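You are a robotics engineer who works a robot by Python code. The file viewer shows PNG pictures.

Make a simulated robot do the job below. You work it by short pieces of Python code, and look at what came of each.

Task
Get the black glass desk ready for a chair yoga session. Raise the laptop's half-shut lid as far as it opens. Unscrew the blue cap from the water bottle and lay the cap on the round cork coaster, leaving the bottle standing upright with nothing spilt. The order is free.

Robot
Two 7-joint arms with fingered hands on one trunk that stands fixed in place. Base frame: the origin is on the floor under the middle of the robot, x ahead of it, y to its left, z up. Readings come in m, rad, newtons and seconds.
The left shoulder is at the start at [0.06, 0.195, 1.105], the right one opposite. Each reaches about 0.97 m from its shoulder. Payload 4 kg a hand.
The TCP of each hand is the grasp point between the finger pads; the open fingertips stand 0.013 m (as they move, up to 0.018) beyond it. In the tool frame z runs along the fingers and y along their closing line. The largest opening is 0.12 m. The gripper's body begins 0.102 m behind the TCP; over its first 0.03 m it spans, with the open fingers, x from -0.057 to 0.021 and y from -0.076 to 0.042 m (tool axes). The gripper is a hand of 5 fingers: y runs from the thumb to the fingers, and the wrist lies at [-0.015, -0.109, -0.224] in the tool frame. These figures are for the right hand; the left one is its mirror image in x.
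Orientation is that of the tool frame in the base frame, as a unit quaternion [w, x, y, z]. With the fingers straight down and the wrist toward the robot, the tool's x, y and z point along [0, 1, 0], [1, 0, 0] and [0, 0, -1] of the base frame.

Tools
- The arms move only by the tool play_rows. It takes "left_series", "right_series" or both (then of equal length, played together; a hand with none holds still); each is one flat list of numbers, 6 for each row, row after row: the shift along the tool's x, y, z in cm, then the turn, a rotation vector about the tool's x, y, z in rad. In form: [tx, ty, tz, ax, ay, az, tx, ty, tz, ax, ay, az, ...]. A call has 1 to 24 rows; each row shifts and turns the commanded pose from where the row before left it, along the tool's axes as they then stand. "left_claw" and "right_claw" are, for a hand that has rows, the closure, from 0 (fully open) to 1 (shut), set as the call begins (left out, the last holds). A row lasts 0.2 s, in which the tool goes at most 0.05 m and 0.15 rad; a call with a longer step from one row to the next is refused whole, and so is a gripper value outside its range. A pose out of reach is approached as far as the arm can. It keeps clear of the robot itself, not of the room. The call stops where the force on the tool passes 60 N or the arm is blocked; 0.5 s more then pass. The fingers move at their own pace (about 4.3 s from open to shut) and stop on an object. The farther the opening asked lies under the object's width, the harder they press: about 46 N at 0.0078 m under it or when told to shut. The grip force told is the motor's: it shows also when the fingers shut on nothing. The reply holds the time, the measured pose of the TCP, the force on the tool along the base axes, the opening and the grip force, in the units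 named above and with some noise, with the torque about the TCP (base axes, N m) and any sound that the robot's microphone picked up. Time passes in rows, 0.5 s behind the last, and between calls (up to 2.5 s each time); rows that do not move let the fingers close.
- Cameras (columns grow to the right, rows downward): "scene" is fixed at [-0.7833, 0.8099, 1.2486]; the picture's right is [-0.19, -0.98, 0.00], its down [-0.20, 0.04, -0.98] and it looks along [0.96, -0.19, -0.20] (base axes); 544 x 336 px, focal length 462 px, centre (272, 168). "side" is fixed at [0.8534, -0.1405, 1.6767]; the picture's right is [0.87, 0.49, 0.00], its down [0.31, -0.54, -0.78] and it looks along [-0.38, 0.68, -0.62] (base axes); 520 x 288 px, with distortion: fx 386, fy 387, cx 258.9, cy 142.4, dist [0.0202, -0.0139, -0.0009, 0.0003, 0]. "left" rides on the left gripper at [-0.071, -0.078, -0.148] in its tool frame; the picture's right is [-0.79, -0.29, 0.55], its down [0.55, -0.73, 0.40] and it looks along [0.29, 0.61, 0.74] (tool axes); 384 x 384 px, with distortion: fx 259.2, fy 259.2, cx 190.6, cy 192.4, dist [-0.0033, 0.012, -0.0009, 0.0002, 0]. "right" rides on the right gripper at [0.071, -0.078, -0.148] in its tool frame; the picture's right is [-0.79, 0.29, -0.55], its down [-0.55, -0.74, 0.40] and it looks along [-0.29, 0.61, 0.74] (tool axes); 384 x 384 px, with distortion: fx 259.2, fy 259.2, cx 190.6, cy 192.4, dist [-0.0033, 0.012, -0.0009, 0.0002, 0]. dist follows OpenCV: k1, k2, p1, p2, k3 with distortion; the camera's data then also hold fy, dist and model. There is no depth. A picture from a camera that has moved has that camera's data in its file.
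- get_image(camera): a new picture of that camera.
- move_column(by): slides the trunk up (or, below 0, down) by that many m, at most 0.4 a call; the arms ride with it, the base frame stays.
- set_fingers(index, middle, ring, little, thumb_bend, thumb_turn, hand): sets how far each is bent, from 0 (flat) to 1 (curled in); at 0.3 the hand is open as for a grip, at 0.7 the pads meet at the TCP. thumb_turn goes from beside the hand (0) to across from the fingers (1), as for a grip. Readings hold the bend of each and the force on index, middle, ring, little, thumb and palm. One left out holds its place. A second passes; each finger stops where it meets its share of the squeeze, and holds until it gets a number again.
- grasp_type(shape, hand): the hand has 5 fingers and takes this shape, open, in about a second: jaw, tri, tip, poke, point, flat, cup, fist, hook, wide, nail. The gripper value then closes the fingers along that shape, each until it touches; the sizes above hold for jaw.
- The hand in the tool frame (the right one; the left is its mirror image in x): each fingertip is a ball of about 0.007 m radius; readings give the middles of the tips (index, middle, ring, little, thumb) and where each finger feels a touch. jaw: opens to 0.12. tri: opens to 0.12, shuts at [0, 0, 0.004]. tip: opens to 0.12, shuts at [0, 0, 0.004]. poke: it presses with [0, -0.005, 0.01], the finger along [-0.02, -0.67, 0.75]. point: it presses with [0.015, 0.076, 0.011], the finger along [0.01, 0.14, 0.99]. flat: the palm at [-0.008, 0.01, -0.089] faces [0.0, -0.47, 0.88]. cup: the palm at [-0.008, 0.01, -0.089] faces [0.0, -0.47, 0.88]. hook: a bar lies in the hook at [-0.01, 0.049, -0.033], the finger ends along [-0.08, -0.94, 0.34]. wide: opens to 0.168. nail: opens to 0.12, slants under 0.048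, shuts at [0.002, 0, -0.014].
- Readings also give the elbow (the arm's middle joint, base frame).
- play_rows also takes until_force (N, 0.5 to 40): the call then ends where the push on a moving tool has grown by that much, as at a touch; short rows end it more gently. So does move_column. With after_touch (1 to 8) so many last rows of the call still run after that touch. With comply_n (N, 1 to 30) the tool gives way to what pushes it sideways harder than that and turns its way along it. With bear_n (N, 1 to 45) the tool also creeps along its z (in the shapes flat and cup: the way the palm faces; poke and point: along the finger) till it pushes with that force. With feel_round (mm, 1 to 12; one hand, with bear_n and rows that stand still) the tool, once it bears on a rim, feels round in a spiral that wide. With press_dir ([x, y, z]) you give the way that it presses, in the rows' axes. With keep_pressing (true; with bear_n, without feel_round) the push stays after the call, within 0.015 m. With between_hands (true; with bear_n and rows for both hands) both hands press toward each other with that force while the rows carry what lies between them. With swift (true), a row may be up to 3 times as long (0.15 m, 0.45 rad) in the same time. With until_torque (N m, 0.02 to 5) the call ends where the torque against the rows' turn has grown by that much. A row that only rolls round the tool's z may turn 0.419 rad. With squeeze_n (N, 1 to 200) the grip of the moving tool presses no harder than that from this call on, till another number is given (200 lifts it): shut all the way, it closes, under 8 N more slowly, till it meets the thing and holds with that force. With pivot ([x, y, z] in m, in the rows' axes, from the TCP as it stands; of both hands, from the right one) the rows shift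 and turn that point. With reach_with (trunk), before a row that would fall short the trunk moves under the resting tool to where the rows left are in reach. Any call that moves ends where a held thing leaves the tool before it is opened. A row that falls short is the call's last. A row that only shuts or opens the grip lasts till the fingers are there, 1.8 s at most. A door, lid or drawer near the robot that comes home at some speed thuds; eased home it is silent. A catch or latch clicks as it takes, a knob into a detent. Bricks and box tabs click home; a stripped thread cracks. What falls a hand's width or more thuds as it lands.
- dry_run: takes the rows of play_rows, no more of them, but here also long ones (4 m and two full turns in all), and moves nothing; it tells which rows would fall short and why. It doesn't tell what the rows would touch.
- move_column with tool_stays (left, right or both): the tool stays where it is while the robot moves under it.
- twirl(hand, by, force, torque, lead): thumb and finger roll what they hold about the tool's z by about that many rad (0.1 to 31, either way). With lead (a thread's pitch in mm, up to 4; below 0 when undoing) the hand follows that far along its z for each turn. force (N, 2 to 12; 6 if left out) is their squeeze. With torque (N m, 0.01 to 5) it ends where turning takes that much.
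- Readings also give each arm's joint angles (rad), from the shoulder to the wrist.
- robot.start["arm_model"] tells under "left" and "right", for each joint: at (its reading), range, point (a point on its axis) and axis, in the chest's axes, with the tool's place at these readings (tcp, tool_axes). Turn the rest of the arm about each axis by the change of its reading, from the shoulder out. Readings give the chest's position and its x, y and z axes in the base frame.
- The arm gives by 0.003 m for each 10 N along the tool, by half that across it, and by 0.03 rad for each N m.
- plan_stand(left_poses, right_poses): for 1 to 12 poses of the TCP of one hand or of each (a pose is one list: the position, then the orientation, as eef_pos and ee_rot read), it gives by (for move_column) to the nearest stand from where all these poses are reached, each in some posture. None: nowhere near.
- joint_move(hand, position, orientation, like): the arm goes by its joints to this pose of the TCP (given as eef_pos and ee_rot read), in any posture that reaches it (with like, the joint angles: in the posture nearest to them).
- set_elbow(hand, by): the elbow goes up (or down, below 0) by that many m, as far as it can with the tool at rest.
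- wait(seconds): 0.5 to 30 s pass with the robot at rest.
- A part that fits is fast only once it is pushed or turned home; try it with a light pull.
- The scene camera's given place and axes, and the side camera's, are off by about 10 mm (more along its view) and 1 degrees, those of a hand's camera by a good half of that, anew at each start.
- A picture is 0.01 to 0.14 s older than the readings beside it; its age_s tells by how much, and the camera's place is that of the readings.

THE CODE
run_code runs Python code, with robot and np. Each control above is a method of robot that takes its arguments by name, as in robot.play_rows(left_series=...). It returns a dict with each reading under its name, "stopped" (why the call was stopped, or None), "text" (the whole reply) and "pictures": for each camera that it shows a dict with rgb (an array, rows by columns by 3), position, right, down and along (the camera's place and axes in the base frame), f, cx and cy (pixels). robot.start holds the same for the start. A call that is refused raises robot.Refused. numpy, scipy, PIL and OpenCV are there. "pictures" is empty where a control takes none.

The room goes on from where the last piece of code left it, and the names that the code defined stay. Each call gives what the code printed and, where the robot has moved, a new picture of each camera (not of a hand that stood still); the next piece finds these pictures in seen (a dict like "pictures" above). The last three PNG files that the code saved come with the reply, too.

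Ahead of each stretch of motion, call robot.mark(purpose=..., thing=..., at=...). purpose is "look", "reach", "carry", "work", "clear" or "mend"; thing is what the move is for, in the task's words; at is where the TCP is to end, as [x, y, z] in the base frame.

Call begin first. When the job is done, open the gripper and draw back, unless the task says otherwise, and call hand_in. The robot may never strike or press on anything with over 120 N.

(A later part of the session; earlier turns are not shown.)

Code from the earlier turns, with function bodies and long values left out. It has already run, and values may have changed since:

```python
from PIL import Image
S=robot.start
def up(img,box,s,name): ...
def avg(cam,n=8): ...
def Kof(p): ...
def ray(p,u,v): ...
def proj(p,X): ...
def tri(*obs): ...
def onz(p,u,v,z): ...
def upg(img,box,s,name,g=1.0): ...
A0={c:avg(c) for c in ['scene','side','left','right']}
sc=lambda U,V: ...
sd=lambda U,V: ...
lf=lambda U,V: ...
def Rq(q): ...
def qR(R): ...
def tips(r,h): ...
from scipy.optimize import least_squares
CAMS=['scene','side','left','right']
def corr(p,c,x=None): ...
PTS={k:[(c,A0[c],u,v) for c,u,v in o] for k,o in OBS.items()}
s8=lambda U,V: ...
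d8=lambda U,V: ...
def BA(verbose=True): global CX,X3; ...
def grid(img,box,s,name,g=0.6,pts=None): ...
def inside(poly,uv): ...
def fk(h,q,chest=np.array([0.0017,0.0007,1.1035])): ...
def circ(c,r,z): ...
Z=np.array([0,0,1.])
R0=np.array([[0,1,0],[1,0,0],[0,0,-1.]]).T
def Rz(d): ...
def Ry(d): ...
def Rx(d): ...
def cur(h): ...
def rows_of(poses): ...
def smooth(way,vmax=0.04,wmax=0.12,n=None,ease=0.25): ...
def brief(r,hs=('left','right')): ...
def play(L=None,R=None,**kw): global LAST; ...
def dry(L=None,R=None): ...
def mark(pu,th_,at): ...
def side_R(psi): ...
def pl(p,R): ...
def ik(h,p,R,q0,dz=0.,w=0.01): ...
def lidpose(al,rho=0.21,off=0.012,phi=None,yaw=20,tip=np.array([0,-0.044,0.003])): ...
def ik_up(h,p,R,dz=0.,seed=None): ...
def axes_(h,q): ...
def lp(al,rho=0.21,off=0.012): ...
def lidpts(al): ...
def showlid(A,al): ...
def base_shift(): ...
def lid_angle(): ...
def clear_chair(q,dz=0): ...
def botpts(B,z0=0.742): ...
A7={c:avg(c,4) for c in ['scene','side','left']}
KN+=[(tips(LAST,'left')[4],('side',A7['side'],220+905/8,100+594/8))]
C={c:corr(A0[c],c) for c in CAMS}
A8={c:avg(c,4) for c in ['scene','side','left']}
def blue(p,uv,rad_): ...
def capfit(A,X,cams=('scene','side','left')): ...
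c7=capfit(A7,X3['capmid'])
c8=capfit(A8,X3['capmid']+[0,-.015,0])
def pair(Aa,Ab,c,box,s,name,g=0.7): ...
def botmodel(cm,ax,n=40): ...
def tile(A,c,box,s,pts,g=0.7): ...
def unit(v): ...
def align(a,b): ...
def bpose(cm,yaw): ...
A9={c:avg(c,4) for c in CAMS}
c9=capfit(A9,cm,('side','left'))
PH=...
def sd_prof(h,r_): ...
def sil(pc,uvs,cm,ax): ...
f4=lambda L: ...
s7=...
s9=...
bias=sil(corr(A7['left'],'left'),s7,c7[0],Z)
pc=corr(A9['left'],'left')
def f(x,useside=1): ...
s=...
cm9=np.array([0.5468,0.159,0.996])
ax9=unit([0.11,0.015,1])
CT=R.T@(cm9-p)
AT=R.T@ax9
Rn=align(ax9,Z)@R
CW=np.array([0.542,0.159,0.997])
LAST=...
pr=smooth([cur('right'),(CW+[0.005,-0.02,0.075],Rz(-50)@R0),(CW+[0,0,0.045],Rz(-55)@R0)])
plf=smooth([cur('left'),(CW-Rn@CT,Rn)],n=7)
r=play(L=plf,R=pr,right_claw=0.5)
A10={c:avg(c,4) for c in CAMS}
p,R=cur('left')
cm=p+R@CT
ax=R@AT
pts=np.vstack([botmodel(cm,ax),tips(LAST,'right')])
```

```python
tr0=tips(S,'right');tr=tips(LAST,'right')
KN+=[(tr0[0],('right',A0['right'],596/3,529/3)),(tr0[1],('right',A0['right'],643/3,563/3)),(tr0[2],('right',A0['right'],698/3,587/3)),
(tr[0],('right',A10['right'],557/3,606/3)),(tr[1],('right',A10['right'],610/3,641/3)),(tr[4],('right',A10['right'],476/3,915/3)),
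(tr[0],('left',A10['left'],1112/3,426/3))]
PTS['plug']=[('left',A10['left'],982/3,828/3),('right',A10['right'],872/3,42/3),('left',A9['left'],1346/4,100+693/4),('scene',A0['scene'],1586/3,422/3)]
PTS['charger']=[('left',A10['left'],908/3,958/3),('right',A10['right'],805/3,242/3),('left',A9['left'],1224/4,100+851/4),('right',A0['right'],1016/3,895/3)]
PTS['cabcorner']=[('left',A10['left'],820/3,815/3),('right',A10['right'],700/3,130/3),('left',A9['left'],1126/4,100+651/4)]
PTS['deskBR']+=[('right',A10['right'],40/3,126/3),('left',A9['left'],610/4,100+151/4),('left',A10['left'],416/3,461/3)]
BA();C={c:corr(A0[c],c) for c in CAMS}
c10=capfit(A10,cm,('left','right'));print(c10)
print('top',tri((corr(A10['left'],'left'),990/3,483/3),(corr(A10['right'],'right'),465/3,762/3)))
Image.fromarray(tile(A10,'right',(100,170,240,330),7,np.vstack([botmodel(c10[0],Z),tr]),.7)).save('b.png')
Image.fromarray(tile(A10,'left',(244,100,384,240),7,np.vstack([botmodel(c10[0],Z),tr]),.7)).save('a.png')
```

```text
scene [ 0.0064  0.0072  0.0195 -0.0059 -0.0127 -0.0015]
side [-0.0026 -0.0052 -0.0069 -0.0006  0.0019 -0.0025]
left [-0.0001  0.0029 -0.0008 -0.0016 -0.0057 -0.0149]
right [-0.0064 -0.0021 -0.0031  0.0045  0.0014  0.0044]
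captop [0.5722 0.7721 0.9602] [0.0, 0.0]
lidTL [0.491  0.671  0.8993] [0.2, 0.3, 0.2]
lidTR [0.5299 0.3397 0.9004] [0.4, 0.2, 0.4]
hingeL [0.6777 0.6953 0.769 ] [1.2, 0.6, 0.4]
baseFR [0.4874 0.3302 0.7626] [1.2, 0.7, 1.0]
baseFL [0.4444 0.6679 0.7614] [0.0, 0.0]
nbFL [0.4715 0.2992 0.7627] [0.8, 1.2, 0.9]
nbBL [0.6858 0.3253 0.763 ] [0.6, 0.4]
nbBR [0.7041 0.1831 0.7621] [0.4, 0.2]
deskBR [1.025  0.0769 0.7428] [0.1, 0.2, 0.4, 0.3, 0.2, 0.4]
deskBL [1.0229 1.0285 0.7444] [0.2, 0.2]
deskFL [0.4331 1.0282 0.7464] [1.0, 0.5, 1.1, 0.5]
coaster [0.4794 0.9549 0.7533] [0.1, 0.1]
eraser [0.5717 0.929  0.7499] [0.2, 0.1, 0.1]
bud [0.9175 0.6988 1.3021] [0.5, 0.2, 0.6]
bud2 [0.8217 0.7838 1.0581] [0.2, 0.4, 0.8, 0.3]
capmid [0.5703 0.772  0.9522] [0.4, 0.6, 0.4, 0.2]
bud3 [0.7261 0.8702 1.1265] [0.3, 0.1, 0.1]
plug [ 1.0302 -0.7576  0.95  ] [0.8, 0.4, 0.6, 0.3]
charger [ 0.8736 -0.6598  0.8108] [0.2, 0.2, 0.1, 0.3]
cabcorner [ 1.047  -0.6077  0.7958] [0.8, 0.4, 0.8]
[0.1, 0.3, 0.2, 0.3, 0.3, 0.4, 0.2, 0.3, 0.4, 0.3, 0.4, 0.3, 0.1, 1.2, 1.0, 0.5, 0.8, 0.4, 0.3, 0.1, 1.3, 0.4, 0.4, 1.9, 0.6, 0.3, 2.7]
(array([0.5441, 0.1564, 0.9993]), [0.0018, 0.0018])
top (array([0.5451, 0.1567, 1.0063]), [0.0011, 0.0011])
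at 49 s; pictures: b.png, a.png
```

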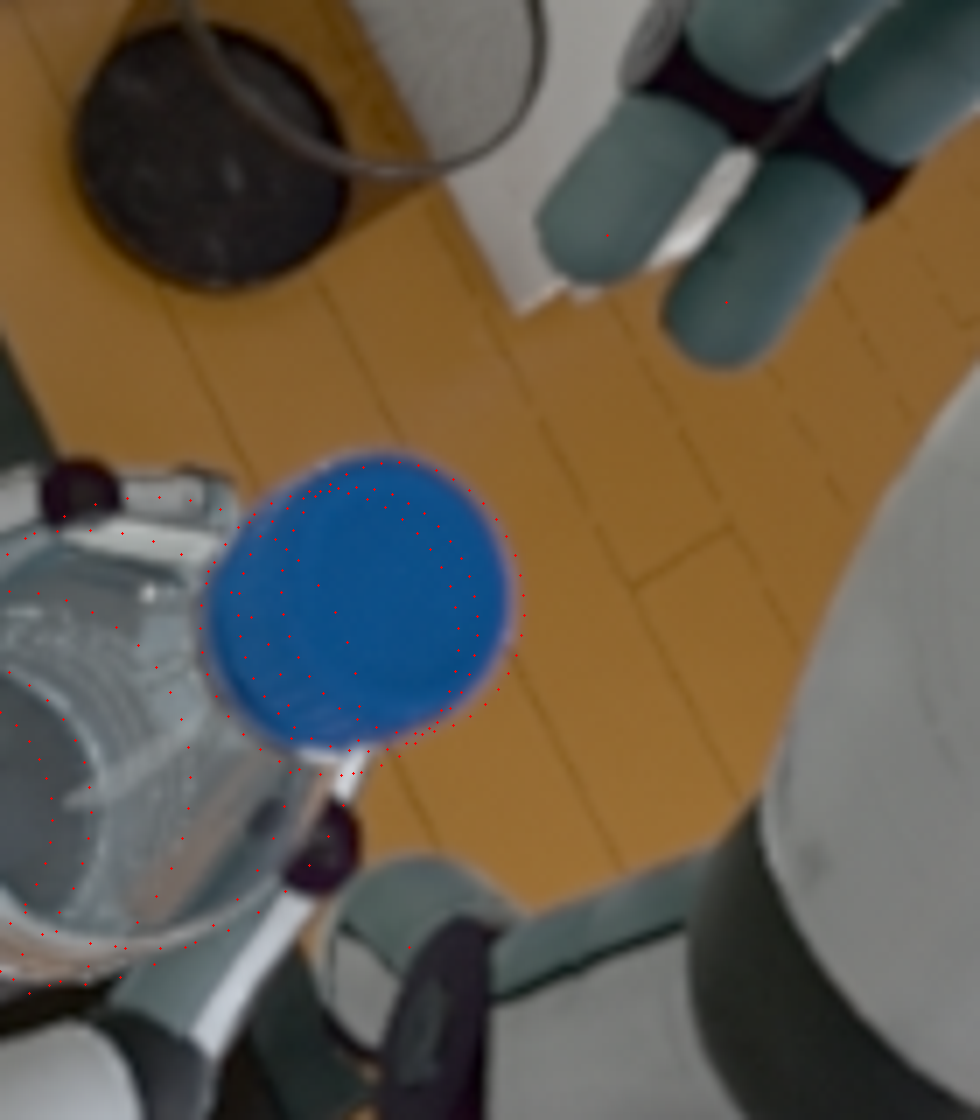

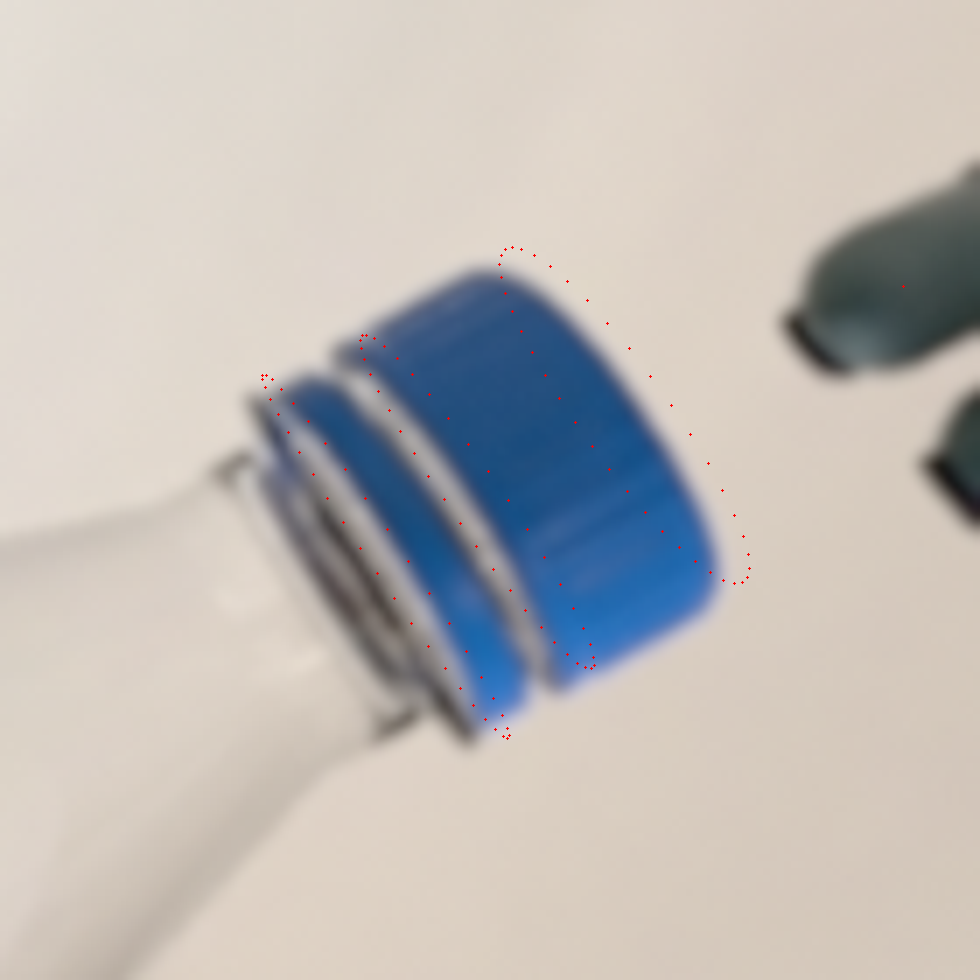

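```python
tg=np.array([0.5443,0.1572,1.0062])
r=play(R=smooth([cur('right'),(tg,Rz(-55)@R0)],n=5),right_claw=0.6);brief(r,['right'])
def look2(cm=None,nm=('a.png','b.png')):
    A={c:avg(c,3) for c in ('left','right')};tr=tips(LAST,'right')
    pts=tr if cm is None else np.vstack([botmodel(cm,Z)[:80],tr])
    Image.fromarray(np.hstack([tile(A,'left',(234,95,384,245),5,pts,.7),tile(A,'right',(110,165,260,315),5,pts,.7)])).save(nm[0]);return A
A11=look2(np.array([0.5443,0.1572,0.998]))
```

```text
t 50.1 stopped None
  right {'eef_pos': [0.5438, 0.1565, 1.0061], 'ee_rot': [0.0, 0.954, 0.301, 0.0], 'wrist_force': [0.3, -0.1, 0.4], 'torque': [-0.03, -0.01, -0.01], 'grip_width': 0.048, 'finger_force': 0.0, 'bend': [0.54, 0.54, 0.95, 0.96, 0.55, 1.0], 'finger forces': [0.1, 0.1, 0.0, 0.1, 0.0, 0.0], 'fingertips': [[0.009, 0.0306, 0.0048], [-0.0084, 0.0313, 0.0042], [-0.0248, -0.0096, -0.0653], [-0.0381, -0.0096, -0.0735], [-0.0003, -0.032, 0.0046]], 'joint angles': [-0.946, 0.855, 0.024, 1.192, -0.805, 1.67, 2.021], 'elbow': [0.2311, -0.0432, 1.2237]}
   {"right joints allow a turn about the tool's z of": [0.349, -3.491], 'chest position': [0.0035, 0.0012, 0.9509]} | clock: 50.1 | chest axes: [[1.0, 0.0, -0.0019], [0.0, 1.0, -0.0016], [0.0019, 0.0016, 1.0]]
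at 50 s; pictures: scene, right, side, a.png
```

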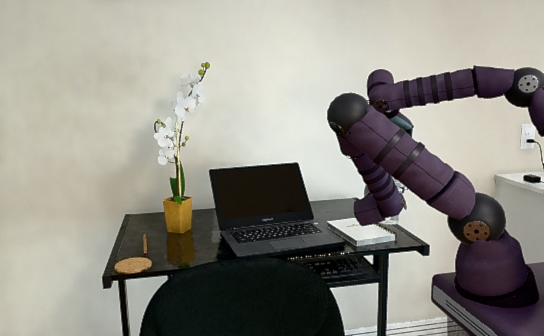

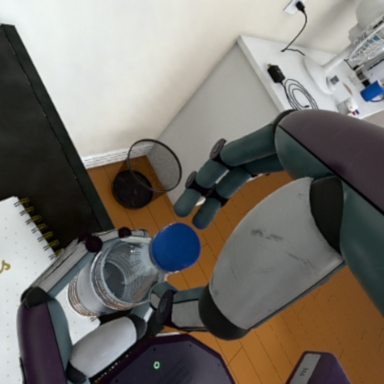

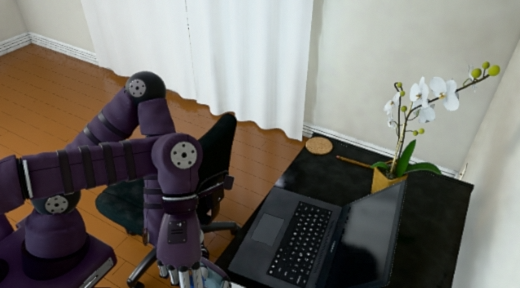

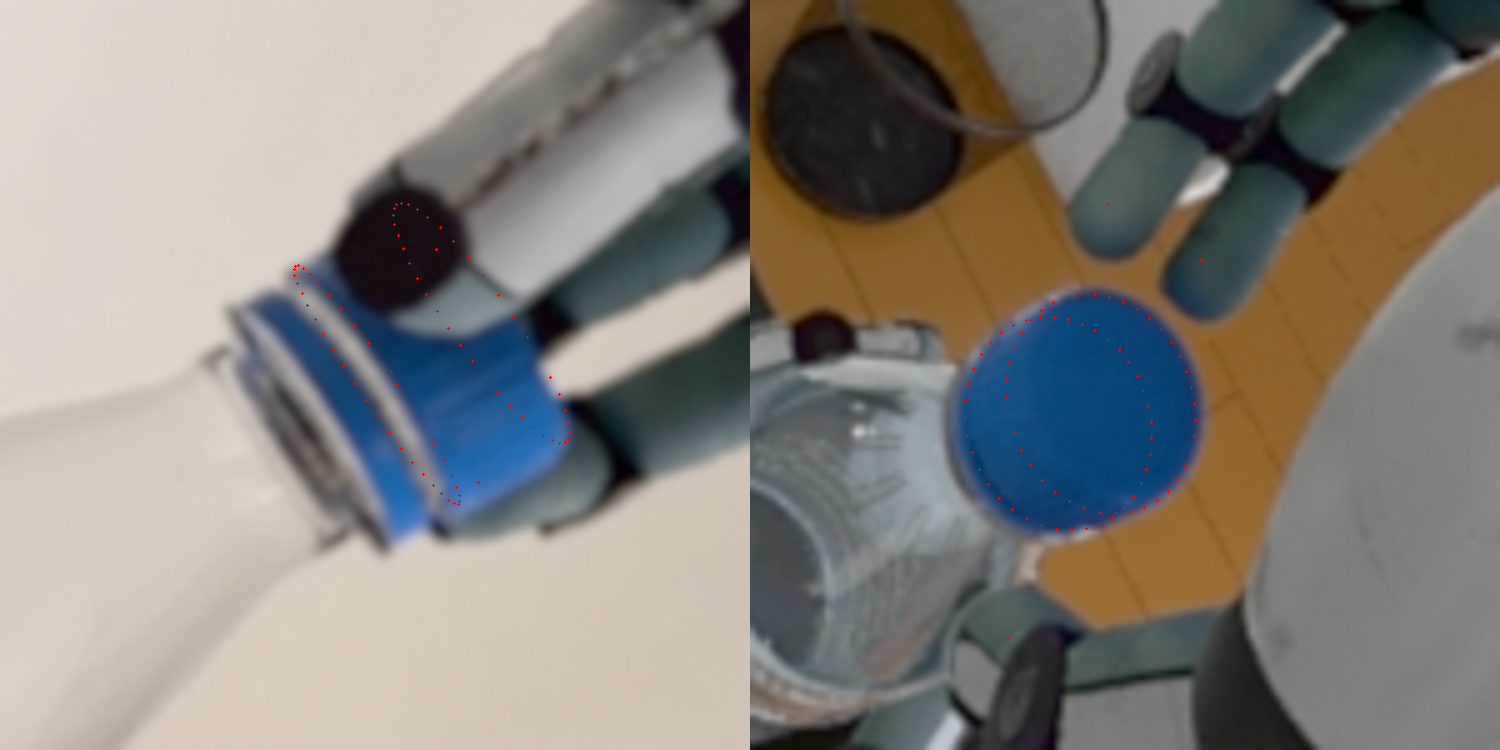

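```python
LAST=r=robot.play_rows(right_series=[0.]*6*3,right_claw=1.0,squeeze_n=25);brief(r)
A12=look2(np.array([0.5443,0.1572,0.998]))
```

```text
t 52.3 stopped None
  left {'eef_pos': [0.5633, 0.13, 0.9034], 'ee_rot': [0.582, 0.396, 0.577, -0.414], 'wrist_force': [-0.7, 0.2, -4.3], 'mean force': [-0.54, 0.29, -4.07], 'torque': [-0.16, -0.09, -0.04], 'grip_width': 0.0173, 'finger_force': 22.3, 'bend': [0.71, 0.72, 0.7, 0.61, 0.56, 1.0], 'finger forces': [25.0, 4.9, 1.4, 2.9, 30.8, 0.0], 'fingertips': [[-0.0067, 0.0049, 0.0044], [0.0115, 0.0008, 0.0033], [0.029, 0.0089, -0.0013], [0.0422, 0.0247, -0.0152], [0.0001, -0.0329, 0.003]], 'touch': [[-0.0102, 0.0185, -0.0175], [0.0112, 0.0038, -0.0043], [0.0277, 0.0067, -0.0055], [0.0408, 0.0213, -0.0185], [-0.0007, -0.0359, -0.0336]], 'joint angles': [0.962, 0.527, 0.78, 2.491, -0.826, -0.955, 1.232], 'elbow': [0.194, 0.4371, 1.1765]}
  right {'eef_pos': [0.5438, 0.1565, 1.006], 'ee_rot': [0.0, 0.954, 0.3, -0.001], 'wrist_force': [-0.1, -0.6, 0.8], 'mean force': [0.26, -0.42, 0.04], 'torque': [0.02, 0.06, -0.02], 'grip_width': 0.0243, 'finger_force': 17.5, 'bend': [0.62, 0.62, 1.0, 1.0, 0.62, 1.0], 'finger forces': [8.3, 7.5, 0.0, 0.0, 14.1, 0.1], 'fingertips': [[0.0094, 0.0176, 0.0048], [-0.0093, 0.0199, 0.0047], [-0.0237, -0.0079, -0.076], [-0.0367, -0.0077, -0.0821], [0.0, -0.0186, 0.0032]], 'touch': [[0.0065, 0.0135, 0.005], [-0.0072, 0.0146, 0.0031], None, None, [-0.0004, -0.0134, 0.0033]], 'joint angles': [-0.946, 0.855, 0.024, 1.194, -0.805, 1.669, 2.021], 'elbow': [0.2281, -0.0423, 1.2204]}
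   {"right joints allow a turn about the tool's z of": [0.349, -3.491], 'chest position': [0.0035, 0.0012, 0.9509]} | clock: 52.3 | chest axes: [[1.0, 0.0, -0.0019], [0.0, 1.0, -0.0016], [0.0019, 0.0016, 1.0]]
at 52 s; pictures: scene, right, side, a.png
```

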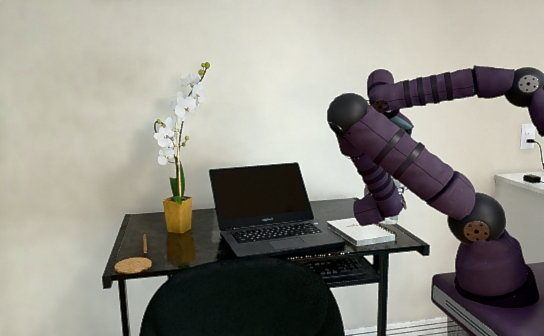

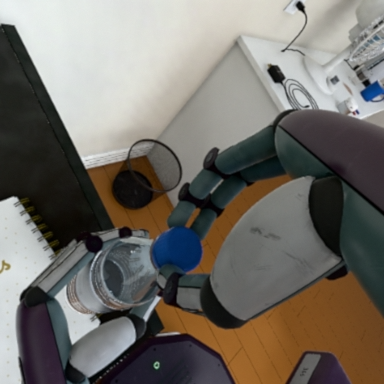

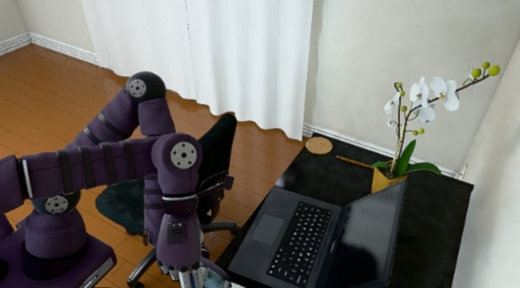

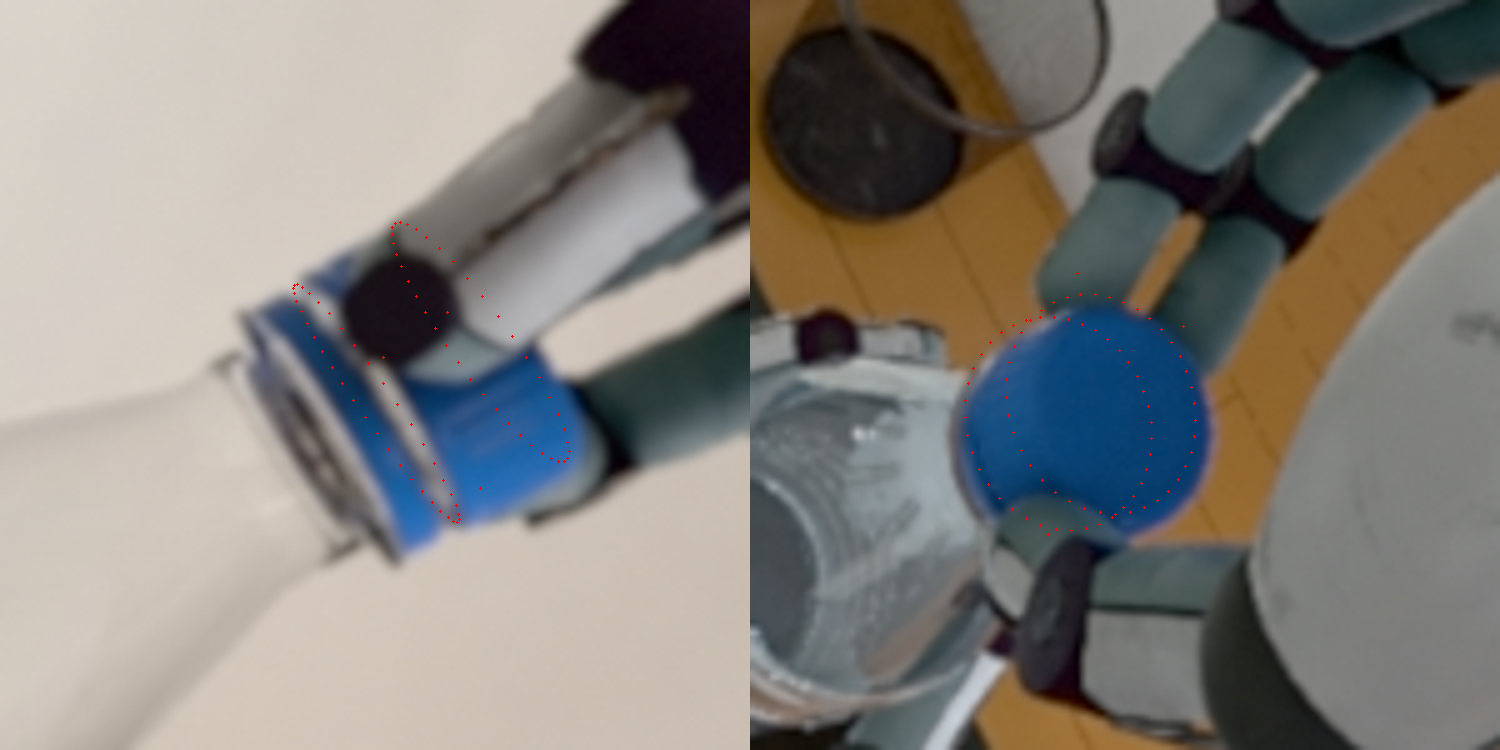

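```python
def turn_rows(angs,lead=3.0):
    out=[]
    for a in angs: out+=[0,0,-abs(a)*lead/10/(2*np.pi),0,0,-a]
    return [float(v) for v in out]
mark('work','blue cap',cur('right')[0]+[0,0,.002])
LAST=r=robot.play_rows(right_series=turn_rows([0.0,0.05,0.1,0.12,0.12,0.12,0.12,0.12]),until_torque=1.2);brief(r)
A13=look2(np.array([0.5443,0.1572,0.998]))
Image.fromarray(np.hstack([tile(A12,'left',(0,100,384,384),2,None,.8),tile(A13,'left',(0,100,384,384),2,None,.8)])).save('b.png')
```

```text
t 54.5 stopped None
  left {'eef_pos': [0.5633, 0.1329, 0.9037], 'ee_rot': [0.585, 0.391, 0.581, -0.409], 'wrist_force': [1.2, 3.2, -2.1], 'torque': [-0.17, 0.01, 0.59], 'grip_width': 0.0173, 'finger_force': 22.3, 'bend': [0.71, 0.72, 0.7, 0.61, 0.58, 1.0], 'finger forces': [25.3, 3.7, 1.5, 1.6, 32.4, 0.1], 'fingertips': [[-0.0067, 0.0049, 0.0044], [0.011, -0.001, 0.0033], [0.0265, 0.008, -0.0007], [0.042, 0.023, -0.0151], [-0.0008, -0.0324, 0.004]], 'touch': [[-0.0102, 0.0194, -0.0167], [0.0104, 0.0061, -0.0054], [0.0266, 0.0062, -0.0068], [0.0404, 0.0193, -0.0186], [-0.0007, -0.0362, -0.037]], 'joint angles': [0.958, 0.52, 0.782, 2.498, -0.794, -0.96, 1.218], 'elbow': [0.197, 0.4343, 1.1751]}
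  right {'eef_pos': [0.5431, 0.1577, 1.0054], 'ee_rot': [0.002, 0.783, 0.623, -0.004], 'wrist_force': [-1.3, -2.6, -0.4], 'torque': [-0.21, -0.05, -0.66], 'grip_width': 0.0217, 'finger_force': 24.7, 'bend': [0.61, 0.65, 1.0, 1.0, 0.63, 0.96], 'finger forces': [13.8, 26.4, 0.1, 0.1, 32.6, 0.1], 'fingertips': [[0.009, 0.0202, 0.0057], [-0.0099, 0.0155, 0.0026], [-0.0239, -0.006, -0.0787], [-0.0387, -0.0065, -0.0847], [0.0137, -0.0177, 0.0032]], 'touch': [[0.0088, 0.0158, 0.005], [-0.0066, 0.0119, 0.0094], None, None, [0.0107, -0.0144, 0.0027]], 'joint angles': [-0.834, 0.604, 0.134, 1.583, -0.972, 1.18, 1.553], 'elbow': [0.2107, -0.1262, 1.2653]}
   {"right joints allow a turn about the tool's z of": [1.222, -2.793], 'chest position': [0.0034, 0.001, 0.9509]} | clock: 54.5 | chest axes: [[1.0, 0.0, -0.0018], [0.0, 1.0, -0.0014], [0.0018, 0.0014, 1.0]]
at 55 s; pictures: scene, right, side, a.png, b.png
```

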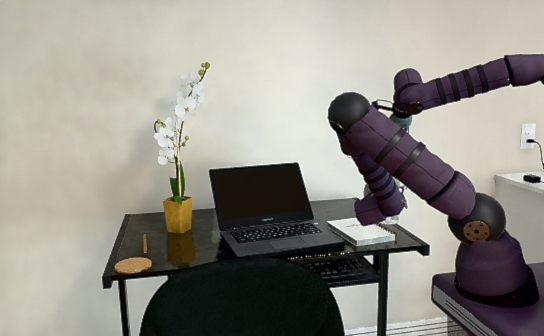

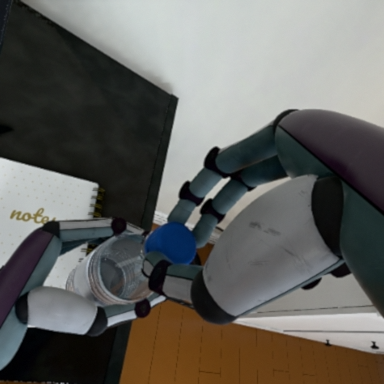

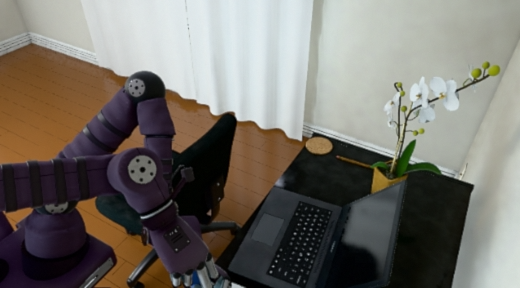

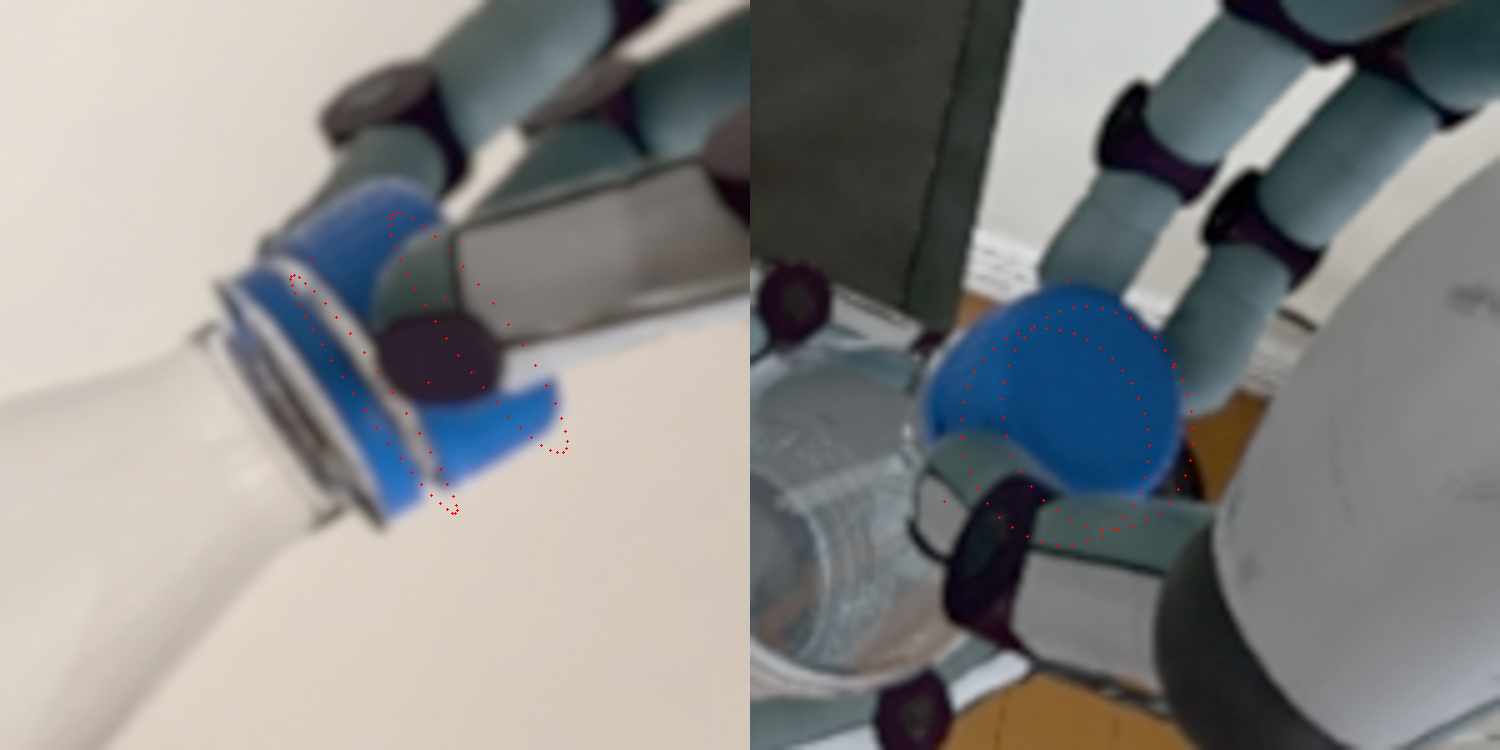

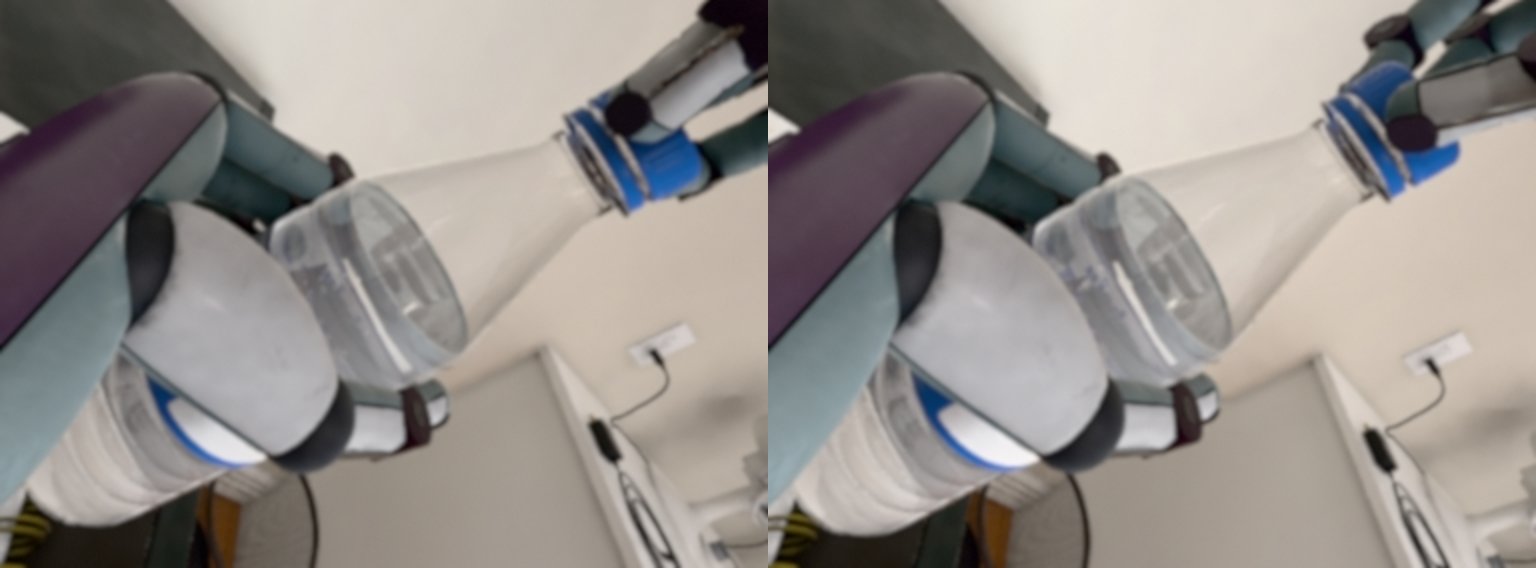

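```python
def st(r): print('t',r['clock'],r['stopped'],'Tq',r['right_torque'],r['left_torque'],'F',r['right_wrist_force'],'ff',r['right_finger forces'],'\n   tips',[r['right_fingertips'][i] for i in (0,1,4)],'z',r['right_eef_pos'],[ (k,v) for k,v in r.items() if 'sound' in k or 'hear' in k])
for i in range(3):
    LAST=r=robot.play_rows(right_series=turn_rows([0.08,0.08]),until_torque=0.6);st(r)
    if r['stopped'] or r['right_fingertips'][4][0]>0.0165 or abs(r['right_torque'][2])<0.45: break
A14=look2(np.array([0.5443,0.1572,0.998]))
```

```text
t 55.6 None Tq [0.0, -0.02, -0.06] [-0.19, -0.69, 0.22] F [6.9, -1.6, -0.1] ff [7.1, 0.1, 0.0, 0.1, 0.0, 0.0] 
   tips [[0.0083, 0.0059, 0.0031], [-0.0078, 0.0111, 0.0037], [-0.0036, 0.0035, -0.0019]] z [0.5452, 0.1561, 1.0053] []
at 56 s; pictures: scene, right, side, a.png
```

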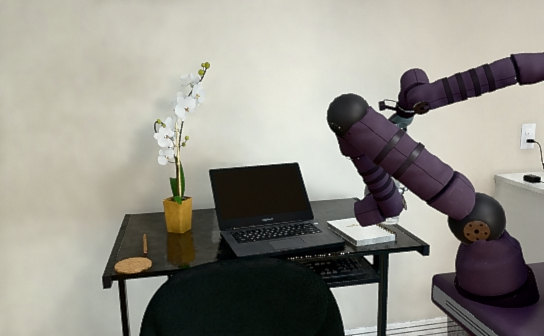

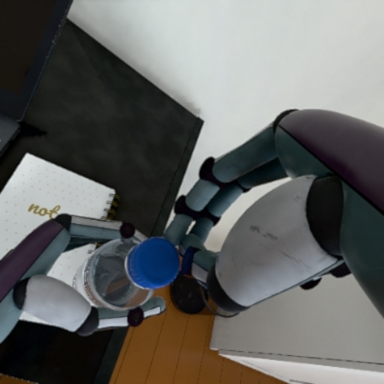

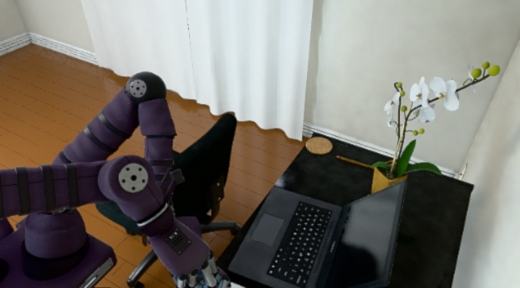

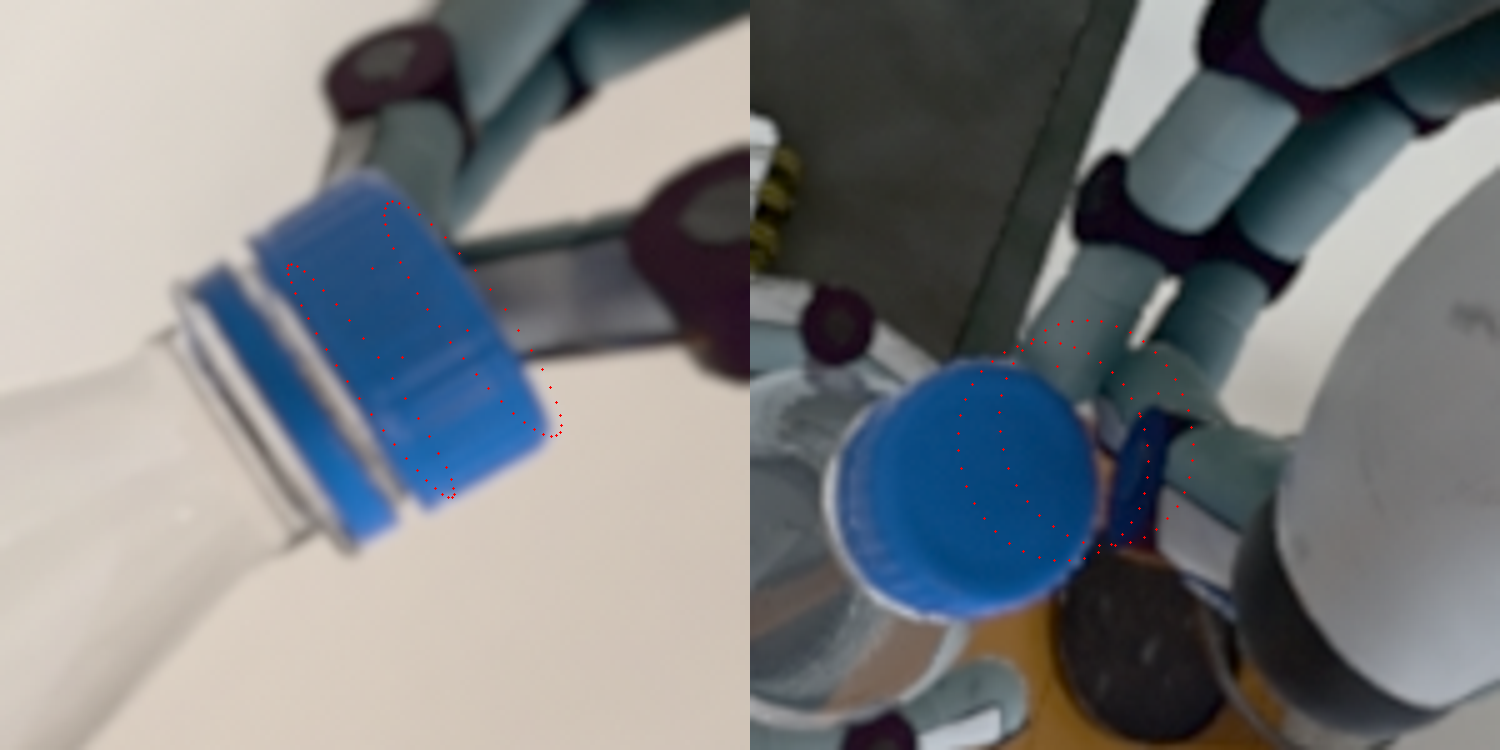

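```python
brief(LAST,['left'])
p,R=cur('right')
way=[(p,R),(p+R@[-0.007,0.009,-0.004],R),(p+R@[-0.007,0.009,-0.022],R)]
mark('mend','blue cap',way[-1][0])
r=play(R=smooth(way,n=7),right_claw=0.55);brief(r)
A15={c:avg(c,4) for c in CAMS}
c15=capfit(A15,np.array([0.54,0.16,0.998]),('left','right'));print(c15)
pts=np.vstack([botmodel(c15[0]-[0,0,.001],Z),tips(LAST,'right')])
Image.fromarray(tile(A15,'left',(0,0,384,384),3,pts,.9)).save('a.png');Image.fromarray(tile(A15,'right',(0,130,254,384),4,pts,.7)).save('b.png')
Image.fromarray(np.hstack([tile(A10,'left',(270,125,365,220),8,None,.8),tile(A15,'left',(270,125,365,220),8,None,.8)])).save('c.png')
```

```text
t 55.6 stopped None
  left {'eef_pos': [0.5604, 0.1306, 0.9044], 'ee_rot': [0.587, 0.399, 0.573, -0.41], 'wrist_force': [-6.9, 0.7, -2.1], 'torque': [-0.19, -0.69, 0.22], 'grip_width': 0.0165, 'finger_force': 22.4, 'bend': [0.72, 0.72, 0.7, 0.6, 0.57, 1.0], 'finger forces': [21.1, 3.3, 1.6, 4.8, 35.3, 0.0], 'fingertips': [[-0.0059, 0.0007, 0.0023], [0.01, -0.0025, 0.003], [0.0265, 0.0079, 0.0], [0.0421, 0.0257, -0.0147], [0.0029, -0.0313, 0.0027]], 'touch': [[-0.0085, 0.0176, -0.0199], [0.0115, 0.0184, -0.0159], [0.0276, 0.0055, -0.0055], [0.0416, 0.0222, -0.0171], [0.0029, -0.0364, -0.0348]], 'joint angles': [0.963, 0.531, 0.778, 2.496, -0.827, -0.97, 1.216], 'elbow': [0.1947, 0.4375, 1.1714]}
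   {"right joints allow a turn about the tool's z of": [1.396, -2.618], 'chest position': [0.0034, 0.001, 0.9509]} | clock: 55.6 | chest axes: [[1.0, 0.0, -0.0018], [0.0, 1.0, -0.0013], [0.0018, 0.0013, 1.0]]
t 57.4 stopped None
  left {'eef_pos': [0.5615, 0.1305, 0.9028], 'ee_rot': [0.582, 0.397, 0.577, -0.414], 'wrist_force': [-0.2, -0.4, -3.9], 'torque': [-0.16, -0.08, 0.02], 'grip_width': 0.0159, 'finger_force': 22.0, 'bend': [0.71, 0.72, 0.71, 0.61, 0.6, 1.0], 'finger forces': [23.3, 0.9, 2.1, 2.3, 27.6, 0.0], 'fingertips': [[-0.0064, 0.0019, 0.0027], [0.0101, -0.0013, 0.0022], [0.028, 0.0072, -0.0014], [0.0415, 0.0233, -0.0159], [-0.0016, -0.031, 0.0041]], 'touch': [[-0.0082, 0.0194, -0.0231], [0.0115, 0.0035, -0.0071], [0.0264, 0.0037, -0.0063], [0.0426, 0.0203, -0.0174], [-0.0011, -0.0353, -0.0344]], 'joint angles': [0.962, 0.525, 0.78, 2.491, -0.824, -0.951, 1.232], 'elbow': [0.1983, 0.4326, 1.1729]}
  right {'eef_pos': [0.5525, 0.1489, 1.0282], 'ee_rot': [-0.001, 0.725, 0.688, 0.001], 'wrist_force': [-0.4, 0.6, -0.1], 'torque': [-0.02, -0.03, -0.01], 'grip_width': 0.055, 'finger_force': 0.0, 'bend': [0.52, 0.52, 0.95, 0.96, 0.51, 1.0], 'finger forces': [0.0, 0.0, 0.1, 0.0, 0.0, 0.1], 'fingertips': [[0.009, 0.0343, 0.0044], [-0.0073, 0.0339, 0.0037], [-0.024, -0.0095, -0.0666], [-0.0375, -0.0096, -0.0739], [-0.0004, -0.0349, 0.0043]], 'joint angles': [-0.778, 0.548, 0.169, 1.587, -0.956, 1.089, 1.356], 'elbow': [0.2087, -0.1447, 1.2711]}
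   {"right joints allow a turn about the tool's z of": [1.222, -2.443], 'chest position': [0.0034, 0.0009, 0.9509]} | clock: 57.4 | chest axes: [[1.0, 0.0, -0.0018], [0.0, 1.0, -0.0013], [0.0018, 0.0013, 1.0]]
(array([0.5403, 0.1721, 0.9957]), [0.0004, 0.0004])
at 57 s; pictures: scene, right, side, a.png, b.png, c.png
```

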